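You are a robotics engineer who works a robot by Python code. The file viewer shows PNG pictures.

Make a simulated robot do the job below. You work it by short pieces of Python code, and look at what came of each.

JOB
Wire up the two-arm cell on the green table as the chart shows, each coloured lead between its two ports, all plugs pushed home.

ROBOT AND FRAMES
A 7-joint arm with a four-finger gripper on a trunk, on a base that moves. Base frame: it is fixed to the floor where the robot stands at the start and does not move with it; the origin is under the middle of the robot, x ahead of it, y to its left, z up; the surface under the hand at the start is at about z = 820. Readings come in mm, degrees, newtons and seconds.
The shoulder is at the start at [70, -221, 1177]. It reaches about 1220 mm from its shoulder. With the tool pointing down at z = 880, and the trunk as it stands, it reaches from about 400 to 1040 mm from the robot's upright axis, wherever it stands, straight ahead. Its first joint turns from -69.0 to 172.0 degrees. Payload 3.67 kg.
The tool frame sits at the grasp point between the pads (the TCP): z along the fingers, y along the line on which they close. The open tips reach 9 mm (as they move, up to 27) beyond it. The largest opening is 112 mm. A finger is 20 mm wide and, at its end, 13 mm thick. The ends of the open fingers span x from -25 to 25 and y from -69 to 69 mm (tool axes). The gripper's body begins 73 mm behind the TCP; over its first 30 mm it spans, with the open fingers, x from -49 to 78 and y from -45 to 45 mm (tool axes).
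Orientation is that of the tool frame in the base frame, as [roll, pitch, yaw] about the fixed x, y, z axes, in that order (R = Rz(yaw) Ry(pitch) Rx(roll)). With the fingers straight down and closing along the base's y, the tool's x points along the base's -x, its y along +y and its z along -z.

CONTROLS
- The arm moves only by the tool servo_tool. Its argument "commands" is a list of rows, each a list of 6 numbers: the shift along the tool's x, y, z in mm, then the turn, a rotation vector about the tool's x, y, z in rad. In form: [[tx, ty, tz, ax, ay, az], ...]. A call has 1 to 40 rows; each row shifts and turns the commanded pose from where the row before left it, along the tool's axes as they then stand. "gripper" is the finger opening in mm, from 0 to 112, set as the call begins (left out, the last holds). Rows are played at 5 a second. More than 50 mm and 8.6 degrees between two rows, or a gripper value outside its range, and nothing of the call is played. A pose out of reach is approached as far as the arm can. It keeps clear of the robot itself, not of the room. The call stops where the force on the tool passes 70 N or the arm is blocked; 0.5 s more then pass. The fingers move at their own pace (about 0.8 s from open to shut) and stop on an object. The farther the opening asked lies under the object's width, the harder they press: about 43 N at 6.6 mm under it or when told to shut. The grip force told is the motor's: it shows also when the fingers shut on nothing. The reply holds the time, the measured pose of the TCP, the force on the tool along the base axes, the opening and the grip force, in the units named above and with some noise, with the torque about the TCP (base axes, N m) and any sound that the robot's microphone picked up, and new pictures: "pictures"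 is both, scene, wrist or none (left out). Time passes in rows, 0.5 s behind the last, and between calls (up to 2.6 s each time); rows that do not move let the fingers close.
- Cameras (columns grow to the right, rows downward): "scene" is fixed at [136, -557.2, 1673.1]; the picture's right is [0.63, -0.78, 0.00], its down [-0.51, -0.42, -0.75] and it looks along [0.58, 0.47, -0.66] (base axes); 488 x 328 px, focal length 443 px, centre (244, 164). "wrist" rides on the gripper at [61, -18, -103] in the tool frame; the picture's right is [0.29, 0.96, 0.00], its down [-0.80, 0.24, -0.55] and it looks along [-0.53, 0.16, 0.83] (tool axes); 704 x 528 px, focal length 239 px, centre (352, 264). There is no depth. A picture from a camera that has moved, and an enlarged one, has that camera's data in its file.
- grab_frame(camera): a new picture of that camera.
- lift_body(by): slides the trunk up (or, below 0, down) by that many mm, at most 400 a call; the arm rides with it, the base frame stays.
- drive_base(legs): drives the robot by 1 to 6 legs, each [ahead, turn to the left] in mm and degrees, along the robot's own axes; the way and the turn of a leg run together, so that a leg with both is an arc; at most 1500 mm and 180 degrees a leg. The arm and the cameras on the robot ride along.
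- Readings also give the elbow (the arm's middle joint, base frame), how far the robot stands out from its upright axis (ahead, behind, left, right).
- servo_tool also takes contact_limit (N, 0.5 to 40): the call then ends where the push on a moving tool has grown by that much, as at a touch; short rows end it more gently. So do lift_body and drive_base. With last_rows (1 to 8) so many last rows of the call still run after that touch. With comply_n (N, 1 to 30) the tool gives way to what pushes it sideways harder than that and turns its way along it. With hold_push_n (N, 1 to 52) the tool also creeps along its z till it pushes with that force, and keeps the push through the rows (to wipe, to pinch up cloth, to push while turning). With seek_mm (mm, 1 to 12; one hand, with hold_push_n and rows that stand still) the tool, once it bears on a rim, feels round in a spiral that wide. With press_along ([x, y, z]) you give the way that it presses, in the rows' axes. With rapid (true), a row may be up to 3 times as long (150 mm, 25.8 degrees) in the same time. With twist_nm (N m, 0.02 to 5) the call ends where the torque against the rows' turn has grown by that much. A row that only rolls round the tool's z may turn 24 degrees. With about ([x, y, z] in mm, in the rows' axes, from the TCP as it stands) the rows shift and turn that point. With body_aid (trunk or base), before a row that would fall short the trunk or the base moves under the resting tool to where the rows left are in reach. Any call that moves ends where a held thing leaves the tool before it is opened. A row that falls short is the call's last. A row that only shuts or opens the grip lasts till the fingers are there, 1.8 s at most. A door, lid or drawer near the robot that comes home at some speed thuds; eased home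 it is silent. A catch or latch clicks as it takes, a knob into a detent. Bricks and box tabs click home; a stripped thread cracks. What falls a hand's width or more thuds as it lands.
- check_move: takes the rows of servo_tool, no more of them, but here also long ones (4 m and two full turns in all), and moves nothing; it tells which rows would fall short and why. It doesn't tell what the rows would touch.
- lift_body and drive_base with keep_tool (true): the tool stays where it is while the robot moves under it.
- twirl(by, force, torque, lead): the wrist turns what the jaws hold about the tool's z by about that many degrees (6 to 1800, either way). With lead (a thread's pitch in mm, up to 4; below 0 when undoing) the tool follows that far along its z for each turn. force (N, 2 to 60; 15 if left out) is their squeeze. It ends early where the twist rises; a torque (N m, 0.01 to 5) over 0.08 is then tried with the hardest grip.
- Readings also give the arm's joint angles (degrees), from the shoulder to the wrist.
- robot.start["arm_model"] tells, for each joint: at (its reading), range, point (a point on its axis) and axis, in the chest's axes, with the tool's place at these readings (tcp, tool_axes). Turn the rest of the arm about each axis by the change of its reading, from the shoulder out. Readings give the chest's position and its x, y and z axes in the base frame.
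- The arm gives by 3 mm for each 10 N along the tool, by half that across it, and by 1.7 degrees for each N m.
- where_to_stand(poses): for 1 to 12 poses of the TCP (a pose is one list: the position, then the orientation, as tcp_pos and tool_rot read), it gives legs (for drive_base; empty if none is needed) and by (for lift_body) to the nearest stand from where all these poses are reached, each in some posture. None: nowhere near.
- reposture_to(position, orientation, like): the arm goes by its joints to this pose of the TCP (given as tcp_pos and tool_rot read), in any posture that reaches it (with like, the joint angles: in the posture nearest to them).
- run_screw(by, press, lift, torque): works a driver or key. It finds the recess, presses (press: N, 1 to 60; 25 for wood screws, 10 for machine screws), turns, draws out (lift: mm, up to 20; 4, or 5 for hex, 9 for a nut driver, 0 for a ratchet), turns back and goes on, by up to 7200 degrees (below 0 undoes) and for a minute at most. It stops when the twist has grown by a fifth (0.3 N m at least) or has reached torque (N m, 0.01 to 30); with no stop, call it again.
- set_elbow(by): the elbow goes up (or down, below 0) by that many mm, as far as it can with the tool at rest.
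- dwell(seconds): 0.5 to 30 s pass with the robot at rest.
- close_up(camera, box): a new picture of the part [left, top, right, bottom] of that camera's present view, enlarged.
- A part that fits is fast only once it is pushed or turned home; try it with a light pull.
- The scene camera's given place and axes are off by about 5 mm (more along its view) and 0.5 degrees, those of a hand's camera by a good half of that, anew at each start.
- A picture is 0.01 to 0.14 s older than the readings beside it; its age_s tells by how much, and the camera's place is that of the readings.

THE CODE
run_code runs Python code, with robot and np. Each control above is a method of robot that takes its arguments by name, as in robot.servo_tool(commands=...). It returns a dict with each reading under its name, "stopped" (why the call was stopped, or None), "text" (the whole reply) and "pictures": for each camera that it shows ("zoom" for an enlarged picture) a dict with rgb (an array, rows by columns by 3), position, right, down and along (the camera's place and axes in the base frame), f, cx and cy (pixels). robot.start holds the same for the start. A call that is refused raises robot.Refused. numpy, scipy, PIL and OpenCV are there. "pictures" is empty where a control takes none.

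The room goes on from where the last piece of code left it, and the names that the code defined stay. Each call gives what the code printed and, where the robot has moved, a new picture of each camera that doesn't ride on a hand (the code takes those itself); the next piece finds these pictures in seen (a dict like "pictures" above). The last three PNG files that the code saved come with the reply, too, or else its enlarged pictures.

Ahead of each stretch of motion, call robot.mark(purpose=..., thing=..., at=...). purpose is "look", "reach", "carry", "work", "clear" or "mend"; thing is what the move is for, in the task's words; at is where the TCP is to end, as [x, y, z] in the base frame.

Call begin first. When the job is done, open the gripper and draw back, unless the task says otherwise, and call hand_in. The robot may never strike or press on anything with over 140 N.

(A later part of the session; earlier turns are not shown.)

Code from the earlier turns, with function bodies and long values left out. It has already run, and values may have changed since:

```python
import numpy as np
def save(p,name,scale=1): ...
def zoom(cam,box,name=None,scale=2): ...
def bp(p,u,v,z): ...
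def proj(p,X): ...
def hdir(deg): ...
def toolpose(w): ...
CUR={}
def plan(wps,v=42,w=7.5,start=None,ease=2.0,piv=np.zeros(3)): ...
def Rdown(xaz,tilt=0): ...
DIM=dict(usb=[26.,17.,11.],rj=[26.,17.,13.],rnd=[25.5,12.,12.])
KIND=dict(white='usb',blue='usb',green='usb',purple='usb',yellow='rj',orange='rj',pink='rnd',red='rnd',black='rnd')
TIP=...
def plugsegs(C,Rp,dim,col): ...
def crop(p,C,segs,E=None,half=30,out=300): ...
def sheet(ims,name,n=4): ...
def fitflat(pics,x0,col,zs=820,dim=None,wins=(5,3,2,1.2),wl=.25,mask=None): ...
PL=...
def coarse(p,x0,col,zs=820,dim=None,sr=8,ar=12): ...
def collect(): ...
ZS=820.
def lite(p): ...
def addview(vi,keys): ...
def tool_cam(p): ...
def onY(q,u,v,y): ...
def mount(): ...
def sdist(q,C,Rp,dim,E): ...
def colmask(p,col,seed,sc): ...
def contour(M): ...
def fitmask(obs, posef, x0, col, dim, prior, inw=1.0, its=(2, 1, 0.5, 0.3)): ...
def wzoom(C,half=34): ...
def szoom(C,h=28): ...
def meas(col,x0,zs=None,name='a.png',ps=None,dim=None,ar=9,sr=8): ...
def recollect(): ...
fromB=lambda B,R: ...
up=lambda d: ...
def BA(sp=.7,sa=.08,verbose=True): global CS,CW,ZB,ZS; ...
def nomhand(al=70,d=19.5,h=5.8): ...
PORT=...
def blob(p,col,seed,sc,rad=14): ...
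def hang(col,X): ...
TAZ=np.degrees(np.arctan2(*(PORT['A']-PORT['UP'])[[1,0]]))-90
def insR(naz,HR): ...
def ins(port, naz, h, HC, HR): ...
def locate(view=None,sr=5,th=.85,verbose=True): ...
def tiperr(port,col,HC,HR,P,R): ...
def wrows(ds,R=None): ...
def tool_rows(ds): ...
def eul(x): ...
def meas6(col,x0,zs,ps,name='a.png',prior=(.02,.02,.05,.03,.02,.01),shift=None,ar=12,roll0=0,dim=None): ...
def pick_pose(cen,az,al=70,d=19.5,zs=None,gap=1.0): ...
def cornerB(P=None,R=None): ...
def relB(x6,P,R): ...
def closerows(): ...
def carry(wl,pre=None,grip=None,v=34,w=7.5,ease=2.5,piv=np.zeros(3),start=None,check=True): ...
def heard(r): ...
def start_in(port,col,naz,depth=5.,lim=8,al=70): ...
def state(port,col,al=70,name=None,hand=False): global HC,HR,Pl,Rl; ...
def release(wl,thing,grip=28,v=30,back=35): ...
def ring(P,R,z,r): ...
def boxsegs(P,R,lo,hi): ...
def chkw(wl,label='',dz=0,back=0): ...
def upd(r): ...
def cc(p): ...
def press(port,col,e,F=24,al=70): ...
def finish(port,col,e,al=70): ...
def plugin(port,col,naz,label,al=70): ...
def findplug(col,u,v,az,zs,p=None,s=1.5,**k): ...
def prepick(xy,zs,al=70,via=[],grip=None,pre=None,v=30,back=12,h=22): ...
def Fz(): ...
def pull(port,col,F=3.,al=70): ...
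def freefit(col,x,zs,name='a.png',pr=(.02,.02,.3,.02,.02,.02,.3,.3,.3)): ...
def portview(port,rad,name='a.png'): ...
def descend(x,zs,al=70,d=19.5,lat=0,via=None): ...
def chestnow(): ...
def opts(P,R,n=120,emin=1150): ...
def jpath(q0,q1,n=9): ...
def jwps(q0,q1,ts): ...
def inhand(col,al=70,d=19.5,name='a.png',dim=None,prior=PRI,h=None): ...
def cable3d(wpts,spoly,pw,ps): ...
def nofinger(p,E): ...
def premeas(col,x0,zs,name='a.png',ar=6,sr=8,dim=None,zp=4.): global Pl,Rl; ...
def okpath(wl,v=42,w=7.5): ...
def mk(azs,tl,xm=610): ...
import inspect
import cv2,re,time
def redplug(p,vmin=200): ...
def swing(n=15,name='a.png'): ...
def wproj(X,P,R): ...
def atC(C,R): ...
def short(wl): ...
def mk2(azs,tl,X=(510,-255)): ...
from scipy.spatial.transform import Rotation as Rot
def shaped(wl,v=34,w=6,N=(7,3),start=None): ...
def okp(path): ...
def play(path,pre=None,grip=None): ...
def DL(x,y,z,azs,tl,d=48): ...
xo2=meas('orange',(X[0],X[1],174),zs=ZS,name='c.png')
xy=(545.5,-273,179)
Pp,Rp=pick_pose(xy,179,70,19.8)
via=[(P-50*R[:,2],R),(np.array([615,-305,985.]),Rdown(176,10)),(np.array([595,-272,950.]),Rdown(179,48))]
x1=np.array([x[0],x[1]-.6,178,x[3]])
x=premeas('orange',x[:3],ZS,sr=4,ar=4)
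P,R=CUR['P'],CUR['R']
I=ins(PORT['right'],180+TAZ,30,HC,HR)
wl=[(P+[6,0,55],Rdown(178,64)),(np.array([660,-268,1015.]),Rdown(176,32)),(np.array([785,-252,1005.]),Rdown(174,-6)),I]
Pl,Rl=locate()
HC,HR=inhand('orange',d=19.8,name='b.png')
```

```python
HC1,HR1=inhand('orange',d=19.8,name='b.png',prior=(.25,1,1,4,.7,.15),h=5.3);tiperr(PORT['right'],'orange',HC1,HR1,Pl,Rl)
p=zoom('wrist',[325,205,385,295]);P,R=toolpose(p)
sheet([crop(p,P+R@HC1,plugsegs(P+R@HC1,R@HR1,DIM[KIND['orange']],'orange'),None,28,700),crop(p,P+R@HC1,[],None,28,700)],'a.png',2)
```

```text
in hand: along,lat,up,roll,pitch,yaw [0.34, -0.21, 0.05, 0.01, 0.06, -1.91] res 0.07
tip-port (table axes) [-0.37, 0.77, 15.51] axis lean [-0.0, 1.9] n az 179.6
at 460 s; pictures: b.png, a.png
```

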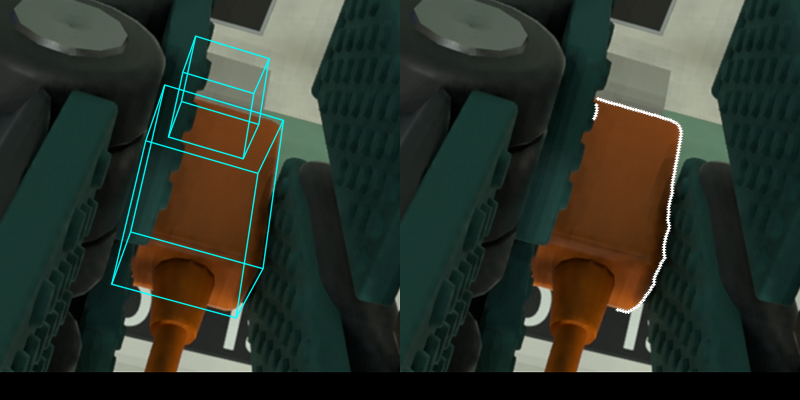

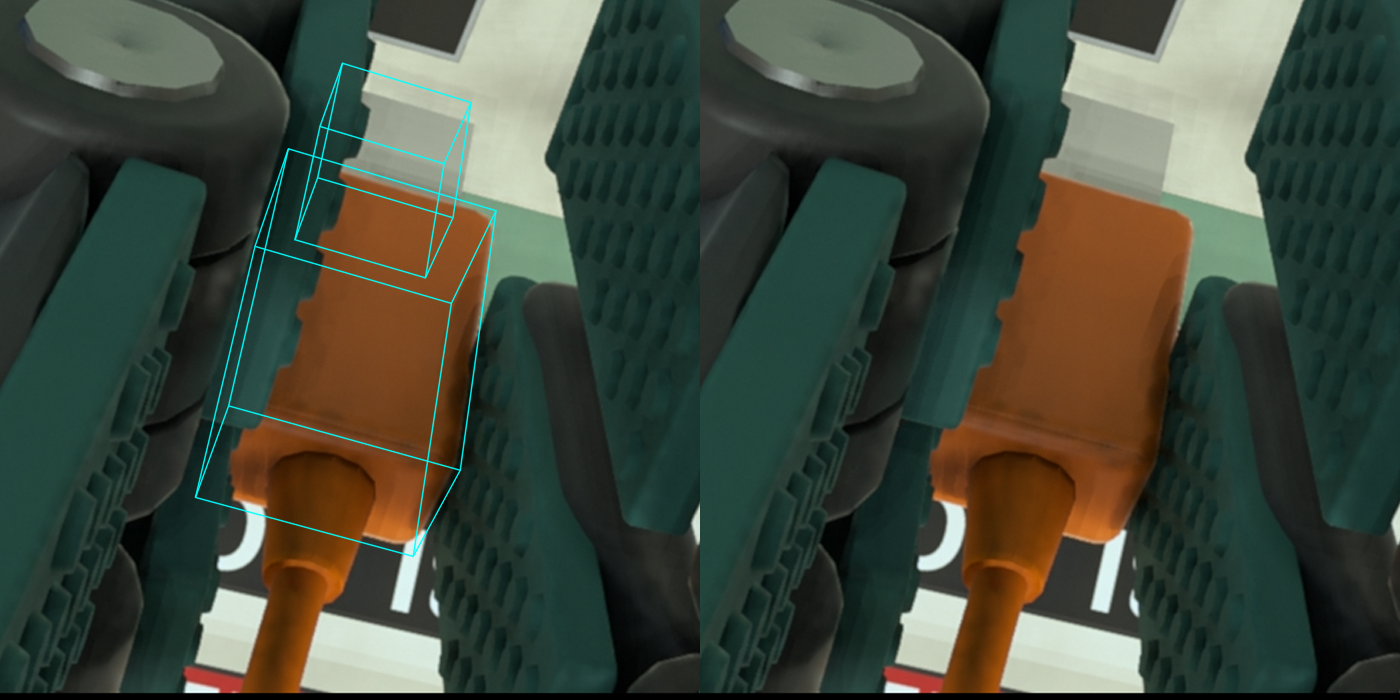

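```python
Ry_=Rot.from_euler('z',-.8,degrees=True).as_matrix()
HR=HR1@Ry_;HC=HC1+HR1@(Ry_@[7,0,0]-np.array([7,0,0]))+.3*HR1[:,2]
tiperr(PORT['right'],'orange',HC,HR,Pl,Rl)
ok=plugin(PORT['right'],'orange',180+TAZ,'orange plug into CONTROLLER RIGHT');print(ok)
save(CUR['w'],'w.png',1.2)
```

```text
tip-port (table axes) [-0.66, 1.25, 15.53] axis lean [-0.0, 2.7] n az 179.6
start F [1.3, -2.0, 3.2] None []
tip-port (table axes) [0.24, 0.16, -6.98] axis lean [0.5, -0.0] n az 180.0
press F [-0.5, -4.7, 21.2] M [-0.19, -0.41, -0.11] None ['heard: snap']
tip-port (table axes) [0.49, 0.41, -13.99] axis lean [1.3, 0.0] n az 180.0
pull F [-0.83, -0.79, 5.64] []
pull F [-1.58, 2.39, -4.25] []
tip-port (table axes) [0.33, 0.4, -13.9] axis lean [-0.0, 0.3] n az 180.2
home
True
at 468 s; pictures: scene, w.png
```

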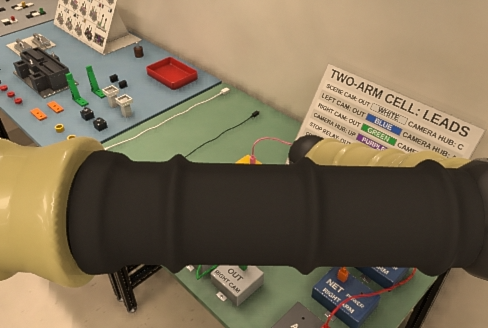

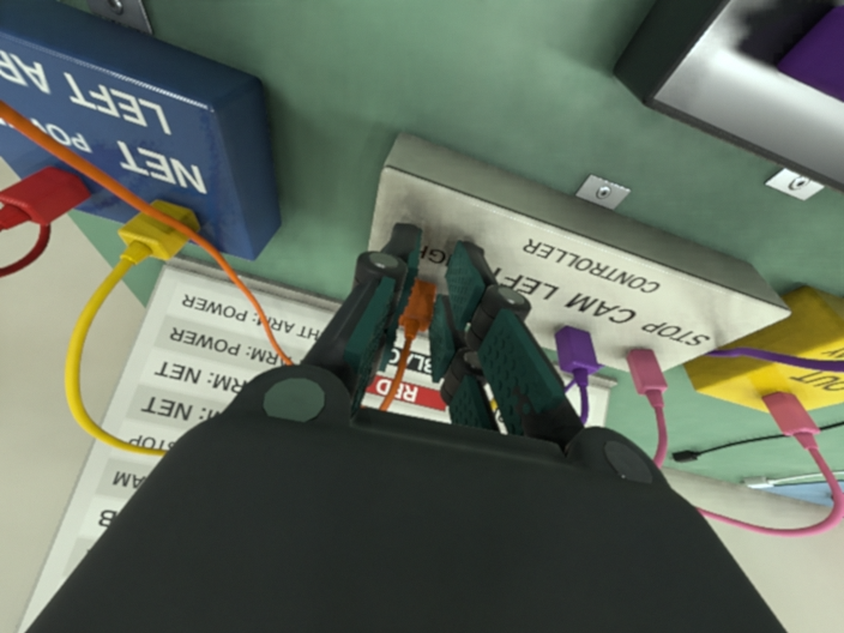

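```python
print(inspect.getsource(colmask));print(DIM[KIND['black']],TIP['black'])
C=np.r_[PL['blackN'][:2],ZS+6]
xb=meas('black',PL['blackN'][:3],zs=ZS,ps=[szoom(C,18)]);print(PL['blackF'])
```

```text
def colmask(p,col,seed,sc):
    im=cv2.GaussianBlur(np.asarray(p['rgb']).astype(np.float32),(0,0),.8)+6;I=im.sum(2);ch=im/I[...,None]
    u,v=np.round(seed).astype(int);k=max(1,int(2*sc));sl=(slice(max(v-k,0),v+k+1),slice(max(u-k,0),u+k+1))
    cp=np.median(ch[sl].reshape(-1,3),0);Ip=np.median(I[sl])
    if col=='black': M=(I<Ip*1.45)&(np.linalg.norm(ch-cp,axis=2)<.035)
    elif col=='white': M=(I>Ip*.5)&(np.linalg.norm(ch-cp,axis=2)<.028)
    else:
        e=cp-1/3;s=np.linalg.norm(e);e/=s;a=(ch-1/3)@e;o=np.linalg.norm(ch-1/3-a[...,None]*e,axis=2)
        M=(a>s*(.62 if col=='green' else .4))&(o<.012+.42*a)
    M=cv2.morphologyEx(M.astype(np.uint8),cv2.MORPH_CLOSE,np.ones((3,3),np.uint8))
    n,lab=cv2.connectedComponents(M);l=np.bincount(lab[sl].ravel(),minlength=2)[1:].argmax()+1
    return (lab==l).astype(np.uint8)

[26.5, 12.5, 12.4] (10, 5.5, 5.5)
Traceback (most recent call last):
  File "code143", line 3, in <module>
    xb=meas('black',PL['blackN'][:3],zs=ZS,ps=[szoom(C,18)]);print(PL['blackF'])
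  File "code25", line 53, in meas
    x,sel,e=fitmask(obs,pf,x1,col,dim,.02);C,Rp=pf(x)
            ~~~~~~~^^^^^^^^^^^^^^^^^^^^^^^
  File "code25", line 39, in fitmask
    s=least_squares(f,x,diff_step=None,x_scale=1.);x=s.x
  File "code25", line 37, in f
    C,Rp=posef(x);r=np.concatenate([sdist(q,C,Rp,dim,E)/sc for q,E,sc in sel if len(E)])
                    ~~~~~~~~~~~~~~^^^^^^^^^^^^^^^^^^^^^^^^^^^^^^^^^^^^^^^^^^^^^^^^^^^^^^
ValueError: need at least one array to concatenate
at 468 s; pictures: 2879_zoom.png
```

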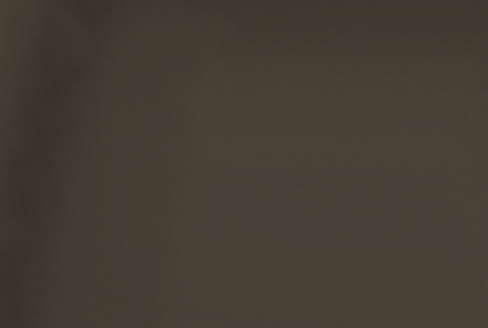

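```python
P,R=CUR['P'],CUR['R']
xb=np.array(PL['blackN'][:3],float);print(xb)
Pp,Rp=pick_pose(xb,xb[2],70,19.8)
robot.mark(purpose='reach',thing='black plug',at=Pp.round().tolist())
via=[(P-50*R[:,2],R),(np.array([740,-180,1050.]),Rdown(174,0)),(np.array([690,30,1050.]),Rdown(173,32)),(np.array([660,200,980.]),Rdown(173,58))]
r=prepick(xb,ZS,via=via,grip=23,pre=wrows([[0,0,-.8],[0,0,0]]),v=36)
save(CUR['w'],'w.png',1.2)
x=premeas('black',xb,ZS)
```

```text
[606.6 240.  172.7]
t 473.6 P [645.2, 232.8, 872.5] rot [-179.2, -69.5, 172.0] F [0.6, 0.5, -0.1] M [0.0, 0.06, -0.02] open 22.8 0.0 q [69.4, 31.5, 73.5, 65.3, 148.9, 91.3, -124.5] stop None
  rows 25 err [ 3.  -0.8 -2. ] []
locate [] shift [0.0, 0.0, 0.0] rot [0.0, 0.0, 0.0] med None
black [604.2 239.7 169.4  -0.1] res 0.35 corner B: d 37.2 lat -1.4 h 20.9
at 474 s; pictures: scene, w.png, a.png
```

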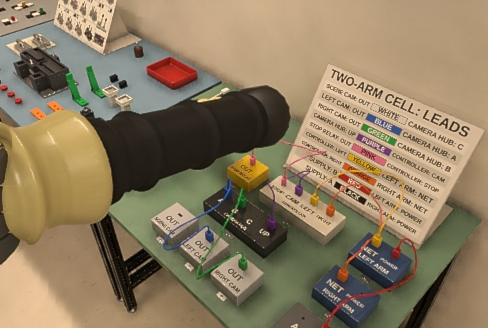

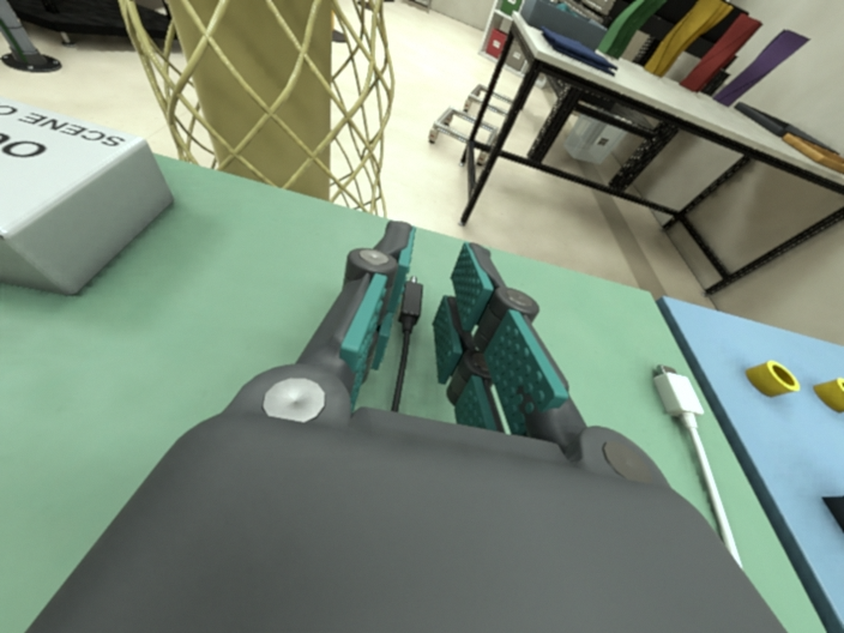

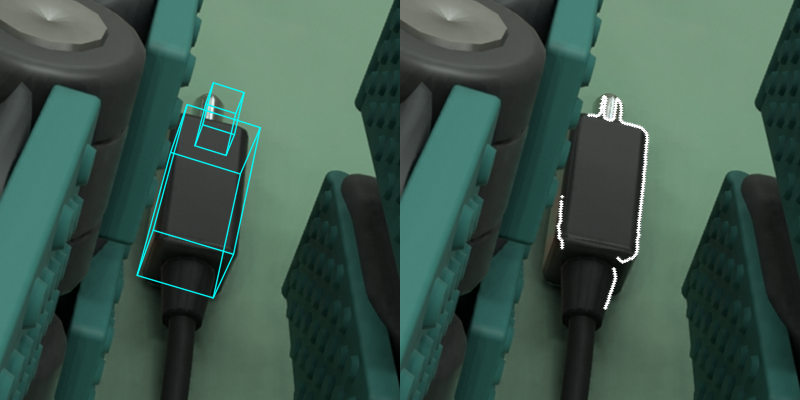

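```python
C=np.r_[x[:2],ZS+6.2];p=wzoom(C);q=cc(p)
im=cv2.GaussianBlur(p['rgb'].astype(np.float32),(0,0),1)
uv=proj(q,C);sc=q['f']/((C-q['position'])@q['along']);print(uv,sc,im.shape)
for dv in(-8,0,6,10):
    print(dv,[im[int(uv[1]+dv*sc),int(uv[0]+du*sc)].round().astype(int).tolist() for du in np.arange(-12,11,2)])
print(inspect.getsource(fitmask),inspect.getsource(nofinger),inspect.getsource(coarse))
save(p,'a.png',1)
```

```text
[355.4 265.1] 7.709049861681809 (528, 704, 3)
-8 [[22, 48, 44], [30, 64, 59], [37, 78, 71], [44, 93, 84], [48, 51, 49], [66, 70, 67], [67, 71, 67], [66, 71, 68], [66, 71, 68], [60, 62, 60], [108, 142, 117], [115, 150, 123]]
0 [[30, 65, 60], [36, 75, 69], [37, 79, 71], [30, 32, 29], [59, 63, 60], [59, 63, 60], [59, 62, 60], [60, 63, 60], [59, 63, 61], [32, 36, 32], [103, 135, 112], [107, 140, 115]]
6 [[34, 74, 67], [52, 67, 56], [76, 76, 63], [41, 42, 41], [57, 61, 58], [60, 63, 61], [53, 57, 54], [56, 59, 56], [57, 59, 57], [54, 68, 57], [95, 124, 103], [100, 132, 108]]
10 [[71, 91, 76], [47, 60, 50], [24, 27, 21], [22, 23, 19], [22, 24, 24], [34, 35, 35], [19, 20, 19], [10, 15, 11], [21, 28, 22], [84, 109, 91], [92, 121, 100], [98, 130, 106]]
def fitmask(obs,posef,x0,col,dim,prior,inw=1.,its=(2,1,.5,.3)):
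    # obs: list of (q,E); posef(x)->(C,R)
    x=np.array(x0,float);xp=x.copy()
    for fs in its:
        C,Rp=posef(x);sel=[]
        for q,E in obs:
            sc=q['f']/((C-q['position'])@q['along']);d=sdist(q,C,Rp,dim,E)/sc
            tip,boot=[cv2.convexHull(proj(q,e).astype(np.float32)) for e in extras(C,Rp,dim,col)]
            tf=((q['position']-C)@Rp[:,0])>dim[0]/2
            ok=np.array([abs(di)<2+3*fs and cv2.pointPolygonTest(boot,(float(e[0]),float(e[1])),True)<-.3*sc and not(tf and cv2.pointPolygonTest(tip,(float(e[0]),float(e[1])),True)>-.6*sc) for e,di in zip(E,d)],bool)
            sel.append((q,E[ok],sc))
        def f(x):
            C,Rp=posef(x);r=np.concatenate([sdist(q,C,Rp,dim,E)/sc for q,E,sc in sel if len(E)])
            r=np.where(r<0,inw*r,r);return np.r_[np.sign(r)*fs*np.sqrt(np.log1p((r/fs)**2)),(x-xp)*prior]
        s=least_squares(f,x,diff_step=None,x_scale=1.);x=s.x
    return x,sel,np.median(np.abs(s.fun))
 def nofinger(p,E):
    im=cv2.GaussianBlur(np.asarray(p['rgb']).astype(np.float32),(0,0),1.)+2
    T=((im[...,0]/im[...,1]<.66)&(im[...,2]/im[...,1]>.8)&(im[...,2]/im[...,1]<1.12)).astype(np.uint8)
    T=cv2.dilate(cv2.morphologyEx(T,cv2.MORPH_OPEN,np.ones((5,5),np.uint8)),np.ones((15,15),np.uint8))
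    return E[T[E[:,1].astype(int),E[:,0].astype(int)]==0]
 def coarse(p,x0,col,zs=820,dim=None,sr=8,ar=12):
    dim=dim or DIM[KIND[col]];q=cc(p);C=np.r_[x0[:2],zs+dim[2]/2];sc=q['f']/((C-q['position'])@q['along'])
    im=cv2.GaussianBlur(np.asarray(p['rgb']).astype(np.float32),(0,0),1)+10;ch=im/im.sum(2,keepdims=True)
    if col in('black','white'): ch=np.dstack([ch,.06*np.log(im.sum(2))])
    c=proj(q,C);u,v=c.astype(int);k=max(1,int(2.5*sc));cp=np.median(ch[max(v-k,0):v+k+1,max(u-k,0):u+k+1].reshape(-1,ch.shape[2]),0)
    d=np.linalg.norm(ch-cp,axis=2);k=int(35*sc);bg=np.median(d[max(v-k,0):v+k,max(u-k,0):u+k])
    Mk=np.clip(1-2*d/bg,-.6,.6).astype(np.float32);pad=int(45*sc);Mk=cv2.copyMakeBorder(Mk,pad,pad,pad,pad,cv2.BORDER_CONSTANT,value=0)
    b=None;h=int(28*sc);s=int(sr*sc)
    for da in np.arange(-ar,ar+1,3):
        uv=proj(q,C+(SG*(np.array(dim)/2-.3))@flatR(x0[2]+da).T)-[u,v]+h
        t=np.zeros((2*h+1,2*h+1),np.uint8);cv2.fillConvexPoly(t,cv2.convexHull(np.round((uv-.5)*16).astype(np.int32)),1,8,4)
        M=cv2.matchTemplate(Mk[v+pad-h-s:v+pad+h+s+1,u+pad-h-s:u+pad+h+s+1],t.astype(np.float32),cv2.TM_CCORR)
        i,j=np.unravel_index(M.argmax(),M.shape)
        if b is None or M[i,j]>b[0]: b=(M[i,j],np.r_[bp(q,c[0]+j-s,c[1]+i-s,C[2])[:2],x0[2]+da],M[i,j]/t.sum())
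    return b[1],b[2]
at 474 s; pictures: a.png
```

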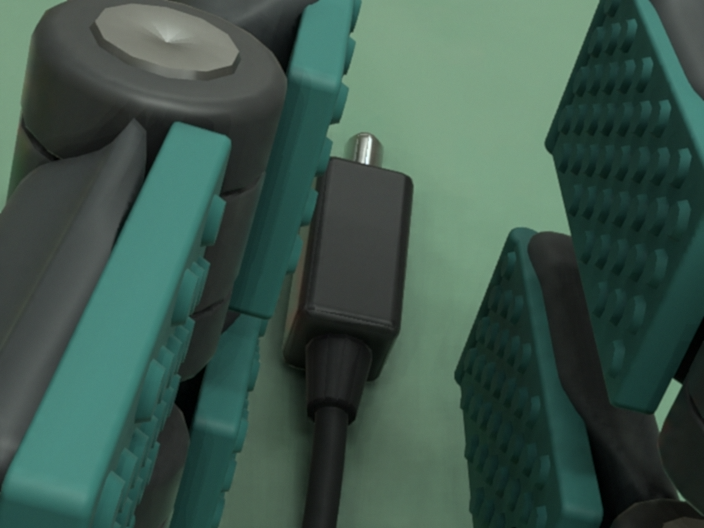

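```python
_colmask0=colmask
def colmask(p,col,seed,sc):
    if col!='black': return _colmask0(p,col,seed,sc)
    im=cv2.GaussianBlur(np.asarray(p['rgb']).astype(np.float32),(0,0),.8)+3;r_,g_,b_=im[...,0],im[...,1],im[...,2];I=im.sum(2)
    M=(g_-r_<15)&(b_-r_<12)&(r_/g_>.66)&(I<290)
    M=cv2.morphologyEx(M.astype(np.uint8),cv2.MORPH_CLOSE,np.ones((5,5),np.uint8));k=max(3,int(1.6*sc))|1
    M=cv2.morphologyEx(M,cv2.MORPH_OPEN,cv2.getStructuringElement(cv2.MORPH_ELLIPSE,(k,k)))
    u,v=np.round(seed).astype(int);k=max(1,int(2*sc));sl=(slice(max(v-k,0),v+k+1),slice(max(u-k,0),u+k+1))
    n,lab=cv2.connectedComponents(M);l=np.bincount(lab[sl].ravel(),minlength=2)[1:].argmax()+1
    return (lab==l).astype(np.uint8)
x=premeas('black',(605,239,173),ZS,sr=3,ar=3)
```

```text
locate [] shift [0.0, 0.0, 0.0] rot [0.0, 0.0, 0.0] med None
black [605.2 239.1 174.7   0.2] res 0.06 corner B: d 36.1 lat 0.3 h 20.6
at 474 s; pictures: a.png
```

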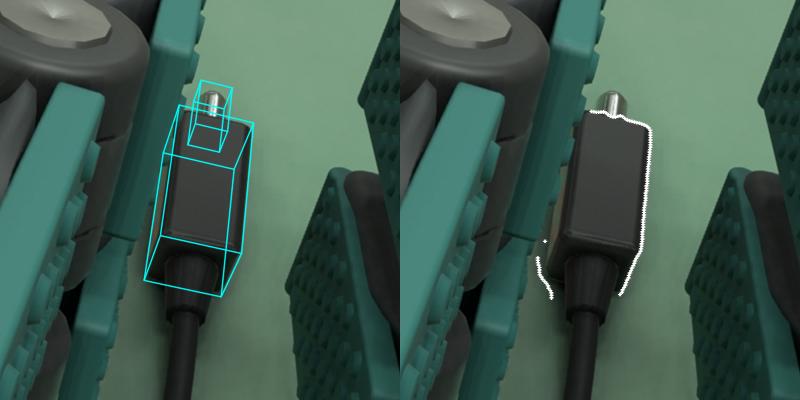

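```python
def colmask(p,col,seed,sc):
    if col!='black': return _colmask0(p,col,seed,sc)
    im=cv2.GaussianBlur(np.asarray(p['rgb']).astype(np.float32),(0,0),.8)+3;r_,g_,b_=im[...,0],im[...,1],im[...,2];I=im.sum(2)
    M=(b_-r_<12)&((r_/g_>.85)|((I<100)&(r_/g_>.72)))&(I<290)
    M=cv2.morphologyEx(M.astype(np.uint8),cv2.MORPH_CLOSE,np.ones((5,5),np.uint8));k=max(3,int(1.6*sc))|1
    M=cv2.morphologyEx(M,cv2.MORPH_OPEN,cv2.getStructuringElement(cv2.MORPH_ELLIPSE,(k,k)))
    u,v=np.round(seed).astype(int);k=max(1,int(2*sc));sl=(slice(max(v-k,0),v+k+1),slice(max(u-k,0),u+k+1))
    n,lab=cv2.connectedComponents(M);l=np.bincount(lab[sl].ravel(),minlength=2)[1:].argmax()+1
    return (lab==l).astype(np.uint8)
x=premeas('black',x[:3],ZS,sr=3,ar=3,name='b.png')
r=descend(x,ZS,d=19.8)
x=premeas('black',x[:3],ZS,sr=3,ar=3)
zoom('scene',[250,190,440,328],'c.png')
```

```text
locate [] shift [0.0, 0.0, 0.0] rot [0.0, 0.0, 0.0] med None
black [605.2 239.  174.    0.2] res 0.06 corner B: d 36.2 lat -0.1 h 20.7
t 476.0 P [628.2, 234.8, 853.4] rot [180.0, -70.1, 173.9] F [0.7, -0.3, 2.7] M [0.0, 0.03, 0.02] open 22.8 0.1 q [67.9, 30.6, 73.4, 65.0, 148.4, 90.8, -125.7] stop stopped in row 9: the force on the tool changed by as much as was asked; the commanded pose now lies on the row's line, as far along as the tool got
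locate [] shift [-0.0, 0.0, 0.0] rot [0.0, 0.0, 0.0] med None
black [603.7 240.3 173.   -0.3] res 0.19 corner B: d 20.7 lat 0.1 h 2.6
at 476 s; pictures: scene, b.png, a.png, c.png
```

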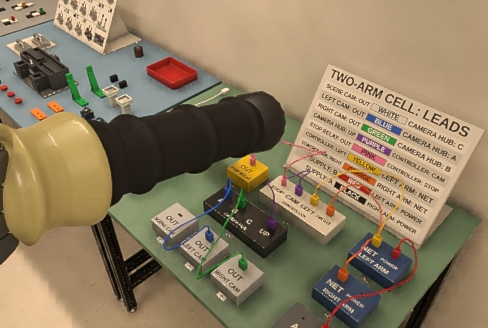

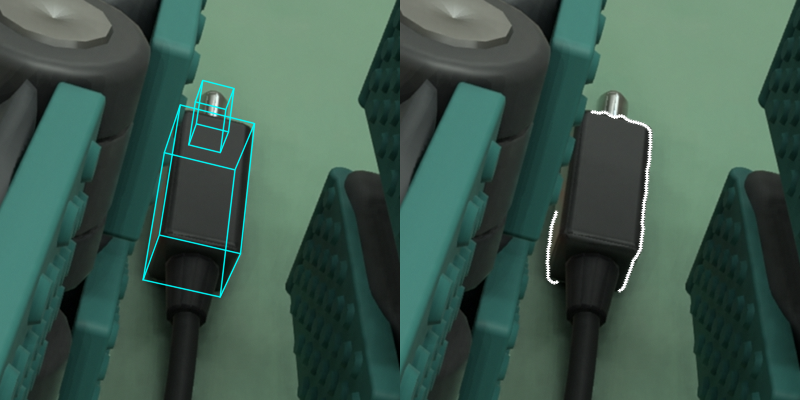

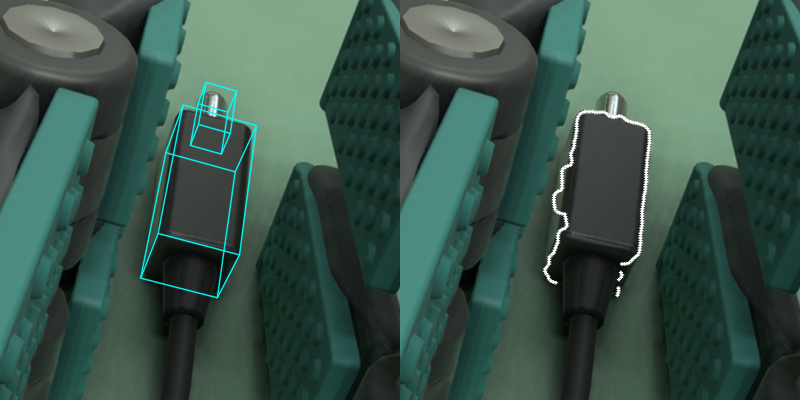

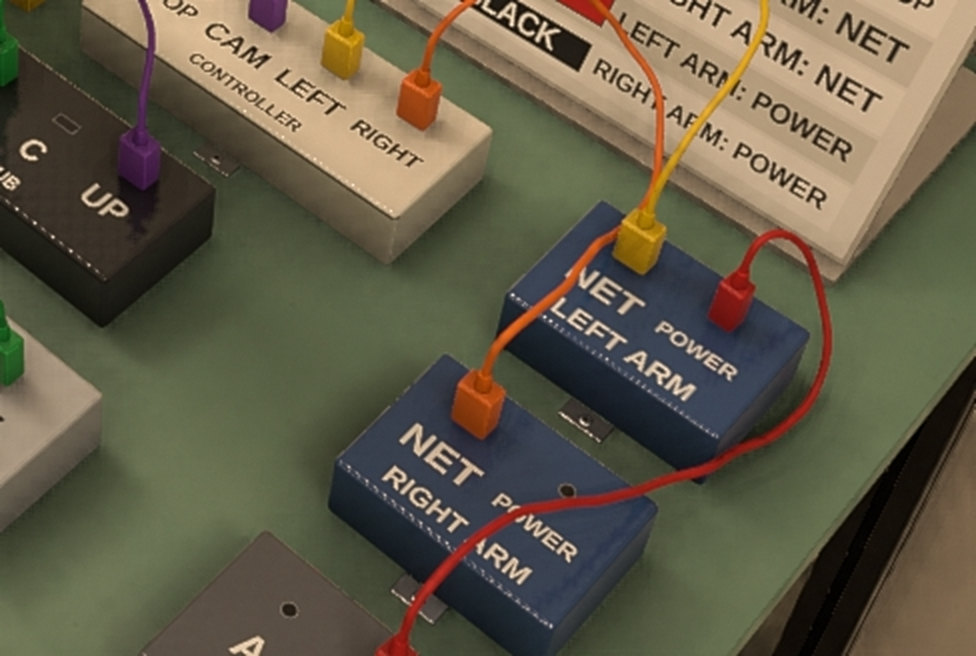

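```python
col='black';P,R=CUR['P'],CUR['R']
HC,HR=nomhand(70,20.2,5.3);HC=HC+[0,1.,0]
Ib=ins(PORT['rapow'],162,26,HC,HR)
lift=[(P+[8,0,55],Rdown(173,65)),(np.array([765,222,1120.]),Rdown(173,42)),DL(955,207,1275,171,30,60),DL(965,205,1345,169,28,60)]
over=[DL(860,120,1450,165,28),DL(715,-40,1480,158,28),DL(590,-215,1460,155,28),DL(515,-248,1400,155,28),DL(508,-250,1340,155,28)]
land=[DL(508,-250,1300,156,28),DL(548,-254,1272,160,26),DL(630,-260,1222,167,20),DL(690,-268,1090,170,3)]
t=okp(shaped(lift+over+land+[Ib]));print(t)
if t.startswith('ok'):
    robot.mark(purpose='carry',thing='black plug to RIGHT ARM POWER',at=Ib[0].round().tolist())
    r=play(shaped(lift,v=32),pre=wrows([[-.4,0,.8],[0,0,0],[0,0,0]]),grip=2)
    HC,HR=inhand('black',d=20.2,name='b.png',prior=(.25,4,2,4,2,4),h=5.3)
    ims=swing(14)
```

```text
ok /33
t 482.9 P [907.1, 213.4, 1343.1] rot [-179.9, -28.4, 168.9] F [-0.6, 1.2, 0.1] M [0.01, 0.02, 0.03] open 13.1 42.9 q [106.9, 32.2, 74.3, 54.1, 131.1, 106.0, -114.2] stop None
  rows 30 err [ 0.8 -2.6 -1.7] []
in hand: along,lat,up,roll,pitch,yaw [-0.81, 0.23, -0.2, -0.01, 0.07, 0.1] res 0.1
at 485 s; pictures: scene, b.png, a.png
```

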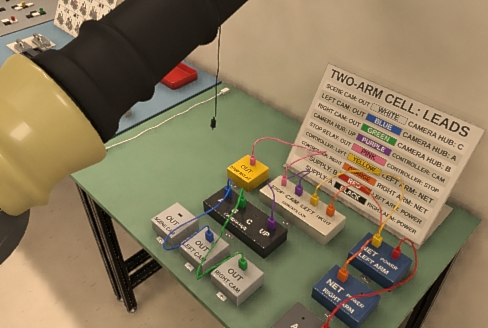

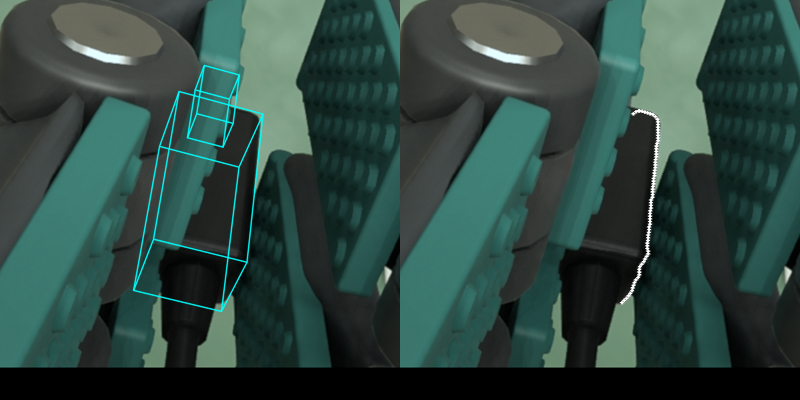

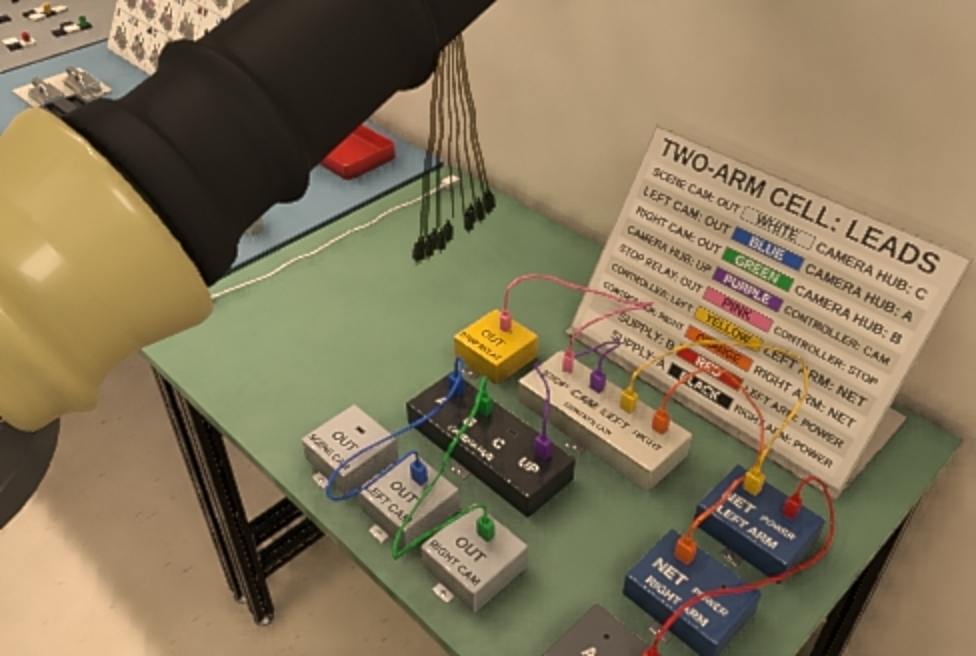

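```python
r=robot.dwell(seconds=30);upd(r)
ims=swing(14)
```

```text
at 518 s; pictures: scene, a.png
```

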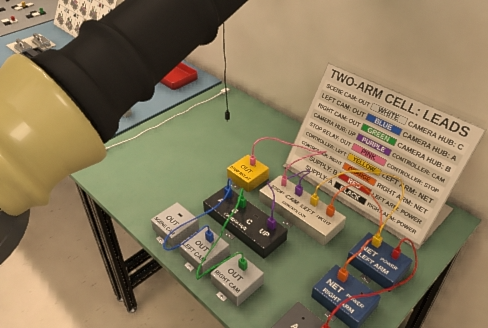

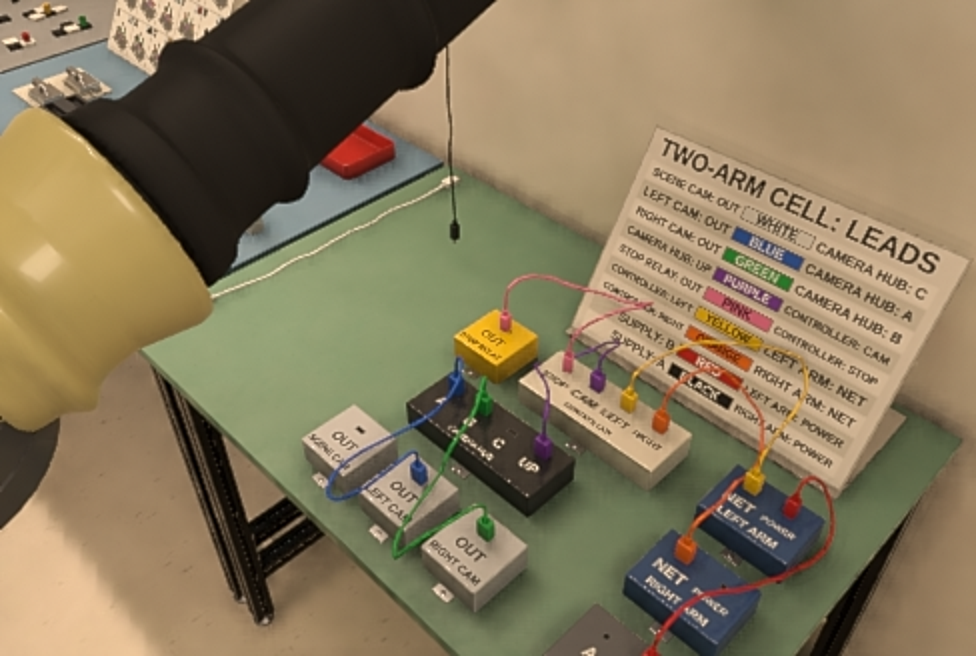

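```python
p=zoom('scene',[197,95,257,135],'a.png');q=cc(p);im=p['rgb'].astype(float)
m=cv2.morphologyEx((im.sum(2)<130).astype(np.uint8),cv2.MORPH_OPEN,np.ones((19,19),np.uint8));ys,xs=np.nonzero(m);print(xs.mean(),ys.mean())
for z in(865,875,885,895,905):
    X=bp(q,xs.mean(),ys.mean(),z);d=X-CUR['P'];print(X.round(),'behind',round(-d@hdir(169),1),'lat',round(d@hdir(259),1),'below',round(-d[2]))
```

```text
248.32620320855614 174.71167557932264
[986. 217. 865.] behind 76.9 lat -18.8 below 478
[975. 208. 875.] behind 68.4 lat -7.4 below 468
[965. 198. 885.] behind 59.9 lat 4.0 below 458
[954. 189. 895.] behind 51.3 lat 15.4 below 448
[944. 179. 905.] behind 42.8 lat 26.8 below 438
at 518 s; pictures: a.png
```

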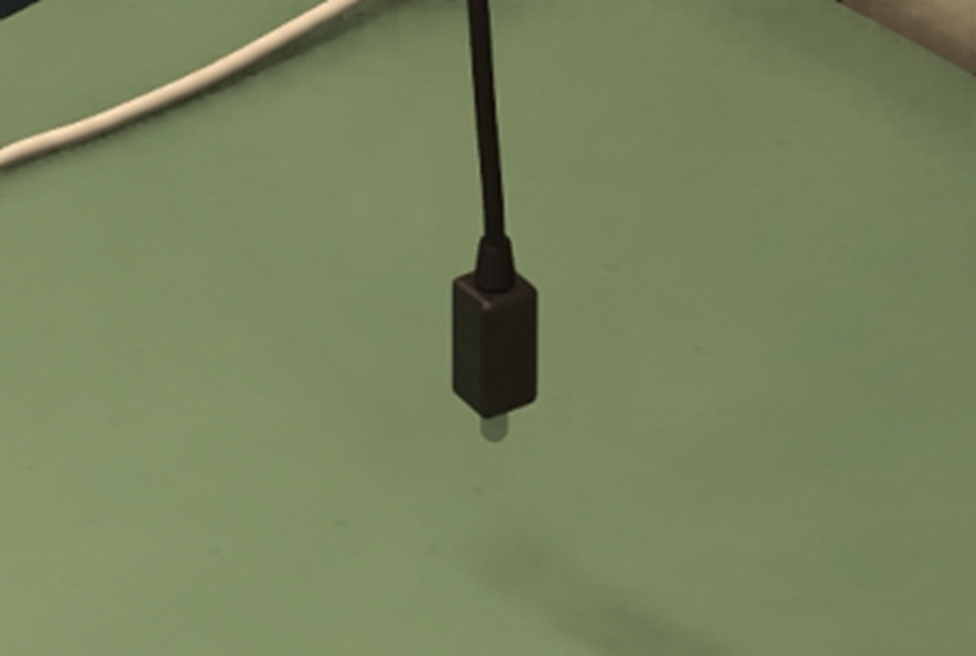

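```python
D=62
over=[DL(860,120,1450,165,28,D),DL(725,-45,1478,157,29,D),DL(600,-215,1458,153,30,D),DL(522,-252,1400,153,30,D),DL(513,-254,1335,153,30,D)]
land=[DL(513,-254,1298,154,30,D),DL(550,-256,1270,159,27,D),DL(632,-260,1220,167,20,D),DL(700,-266,1085,170,3,D)]
Ib=ins(PORT['rapow'],162,26,HC,HR)
t=okp(shaped(over+land+[Ib]));print(t)
pa=shaped(over,v=30);print(len(pa),okp(pa))
if t.startswith('ok') and len(pa)<=41:
    r=play(pa);ims=swing(14);save(CUR['w'],'w.png',1.2)
```

```text
ok /24
35 ok /34
t 524.8 P [459.1, -225.4, 1334.8] rot [179.8, -29.9, 153.5] F [0.5, -0.3, -1.2] M [0.03, 0.01, 0.0] open 13.1 43.3 q [134.9, 107.8, 76.4, 137.9, 137.3, 113.7, -73.0] stop None
  rows 34 err [ 0.1  1.7 -1.2] []
at 525 s; pictures: scene, a.png, w.png
```

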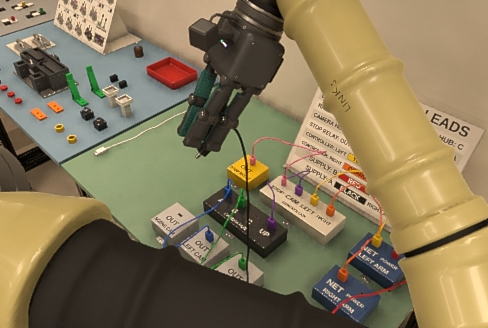

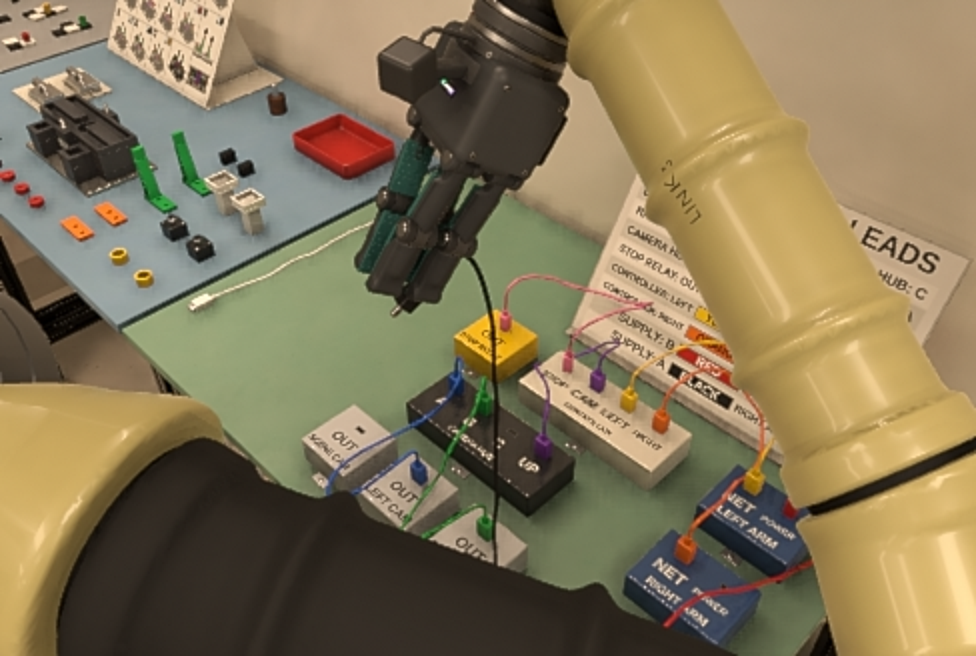

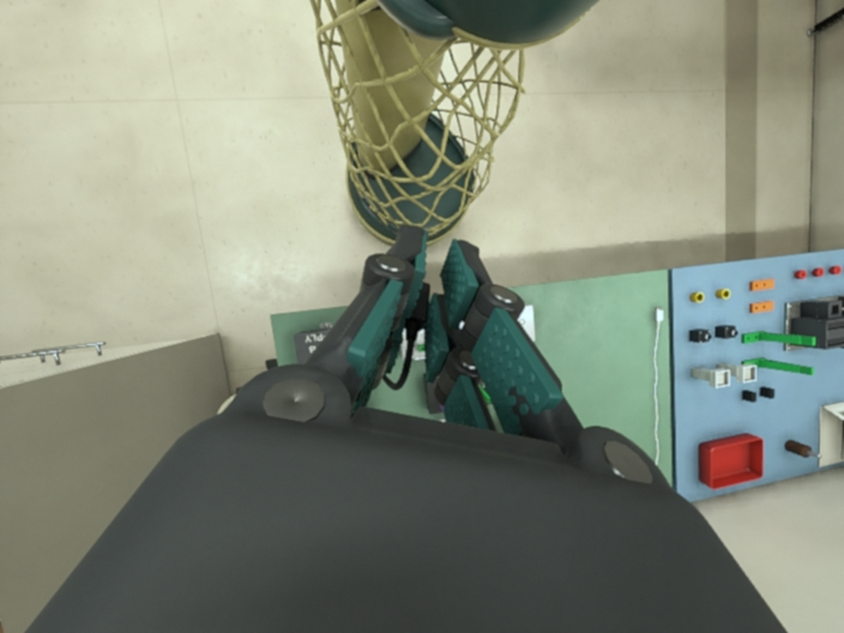

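```python
pa=plan(land,v=20,w=5,ease=2);print(okp(pa+plan([Ib],start=pa[-1])[1:]))
r=play(pa);save(CUR['w'],'w.png',1.5)
```

```text
ok /27
t 529.2 P [638.1, -256.9, 1085.3] rot [180.0, -3.0, 169.5] F [-0.2, -0.3, -0.3] M [-0.01, 0.0, -0.02] open 13.1 42.9 q [120.6, 105.0, 55.0, 129.4, 83.6, 92.0, -113.0] stop None
  rows 19 err [-1.4 -1.   0.1] []
at 529 s; pictures: scene, w.png
```

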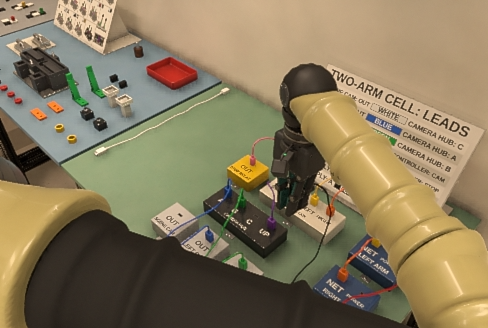

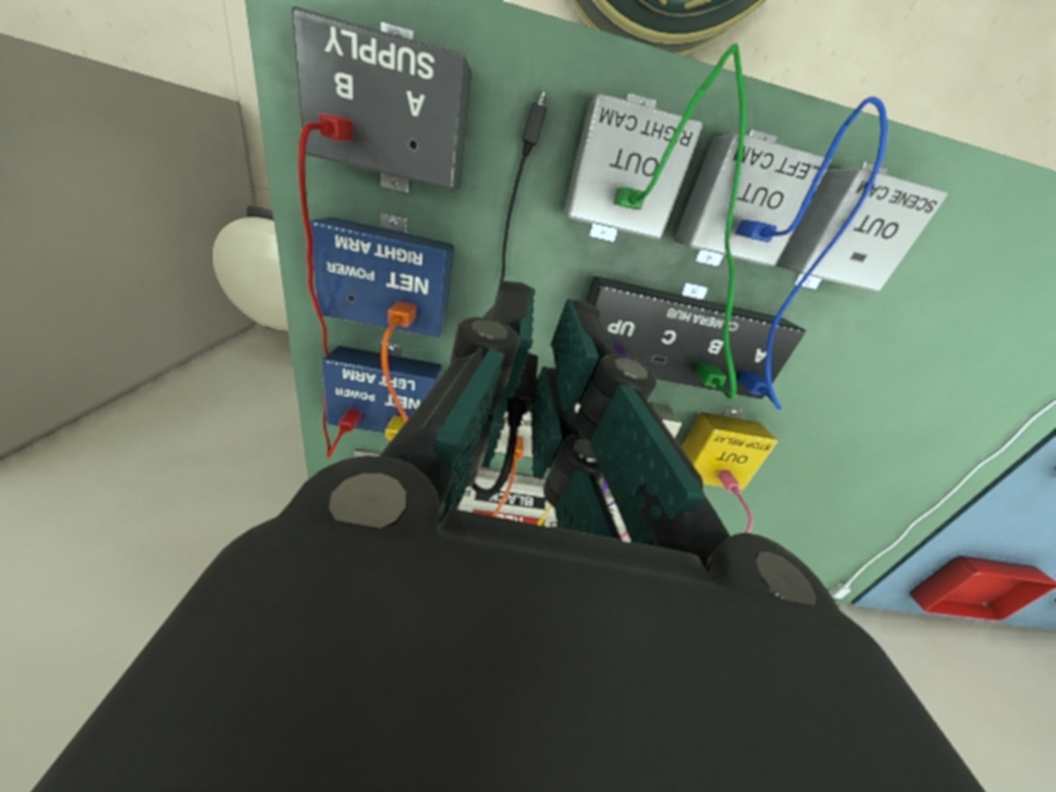

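```python
qw=cc(CUR['w']);X=bp(qw,535/1.5,124/1.5,ZS+8);xb2=meas('black',(X[0],X[1],170),zs=ZS,name='c.png')
r=carry([(np.array([660,-290,1010.]),Rdown(168,-8)),(np.array([666,-375,980.]),Rdown(164,-16)),(Ib[0]+[0,0,25],Ib[1]),Ib],v=22,ease=2.5)
Pl,Rl=locate();HC1,HR1=inhand('black',d=20.2,name='b.png',prior=(.25,4,2,4,2,4),h=5.3);tiperr(PORT['rapow'],'black',HC1,HR1,Pl,Rl);tiperr(PORT['rapow'],'black',HC,HR,Pl,Rl)
portview(PORT['rapow'],3.5,'a.png');save(CUR['w'],'w.png',1.3)
```

```text
black [ 536.6 -260.   166.6] res 0.19 cornerB rel: d 133.5 lat -29.4 h 237.8
t 532.3 P [660.4, -406.5, 921.9] rot [179.6, 19.6, 161.8] F [0.1, 0.2, -0.4] M [-0.02, 0.04, 0.01] open 13.1 43.1 q [113.7, 120.6, 44.2, 123.9, 47.6, 66.9, -115.4] stop None
  rows 14 err [-0.9  0.4 -0. ] []
locate ['t5', 't8', 't23'] shift [0.06, 0.09, -0.08] rot [0.01, 0.02, -0.03] med 0.01
Traceback (most recent call last):
  File "code153", line 3, in <module>
    Pl,Rl=locate();HC1,HR1=inhand('black',d=20.2,name='b.png',prior=(.25,4,2,4,2,4),h=5.3);tiperr(PORT['rapow'],'black',HC1,HR1,Pl,Rl);tiperr(PORT['rapow'],'black',HC,HR,Pl,Rl)
                           ~~~~~~^^^^^^^^^^^^^^^^^^^^^^^^^^^^^^^^^^^^^^^^^^^^^^^^^^^^^^^^^
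  File "code93", line 16, in inhand
    x,sel,e=fitmask([(q,E)],pf,np.zeros(6),col,dim,np.array(prior))
            ~~~~~~~^^^^^^^^^^^^^^^^^^^^^^^^^^^^^^^^^^^^^^^^^^^^^^^^
  File "code25", line 39, in fitmask
    s=least_squares(f,x,diff_step=None,x_scale=1.);x=s.x
  File "code25", line 37, in f
    C,Rp=posef(x);r=np.concatenate([sdist(q,C,Rp,dim,E)/sc for q,E,sc in sel if len(E)])
                    ~~~~~~~~~~~~~~^^^^^^^^^^^^^^^^^^^^^^^^^^^^^^^^^^^^^^^^^^^^^^^^^^^^^^
ValueError: need at least one array to concatenate
at 532 s; pictures: scene, c.png
```

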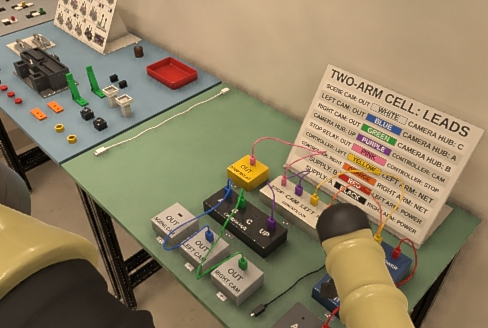

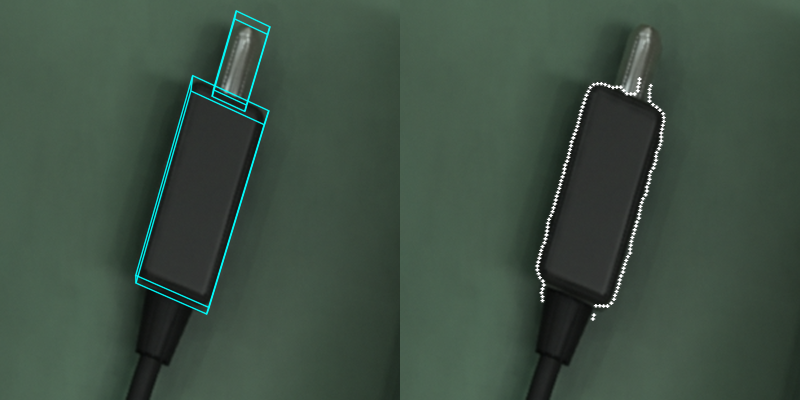

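```python
tiperr(PORT['rapow'],'black',HC,HR,Pl,Rl)
def handview(col,HC,HR,name='b.png',gain=1.,dim=None):
    p=zoom('wrist',[325,205,385,295]);P,R=toolpose(p);p=dict(p);p['rgb']=np.clip(255*(p['rgb']/255.)**(1/gain),0,255).astype(np.uint8)
    sheet([crop(p,P+R@HC,plugsegs(P+R@HC,R@HR,dim or DIM[KIND[col]],col),None,28,600),crop(p,P+R@HC,[],None,28,600)],name,2)
handview('black',HC,HR,gain=1.6)
portview(PORT['rapow'],3.5,'a.png');save(CUR['w'],'w.png',1.3)
```

```text
tip-port (table axes) [-1.29, 0.87, 15.33] axis lean [-0.2, 0.4] n az 167.8
at 532 s; pictures: b.png, a.png, w.png
```

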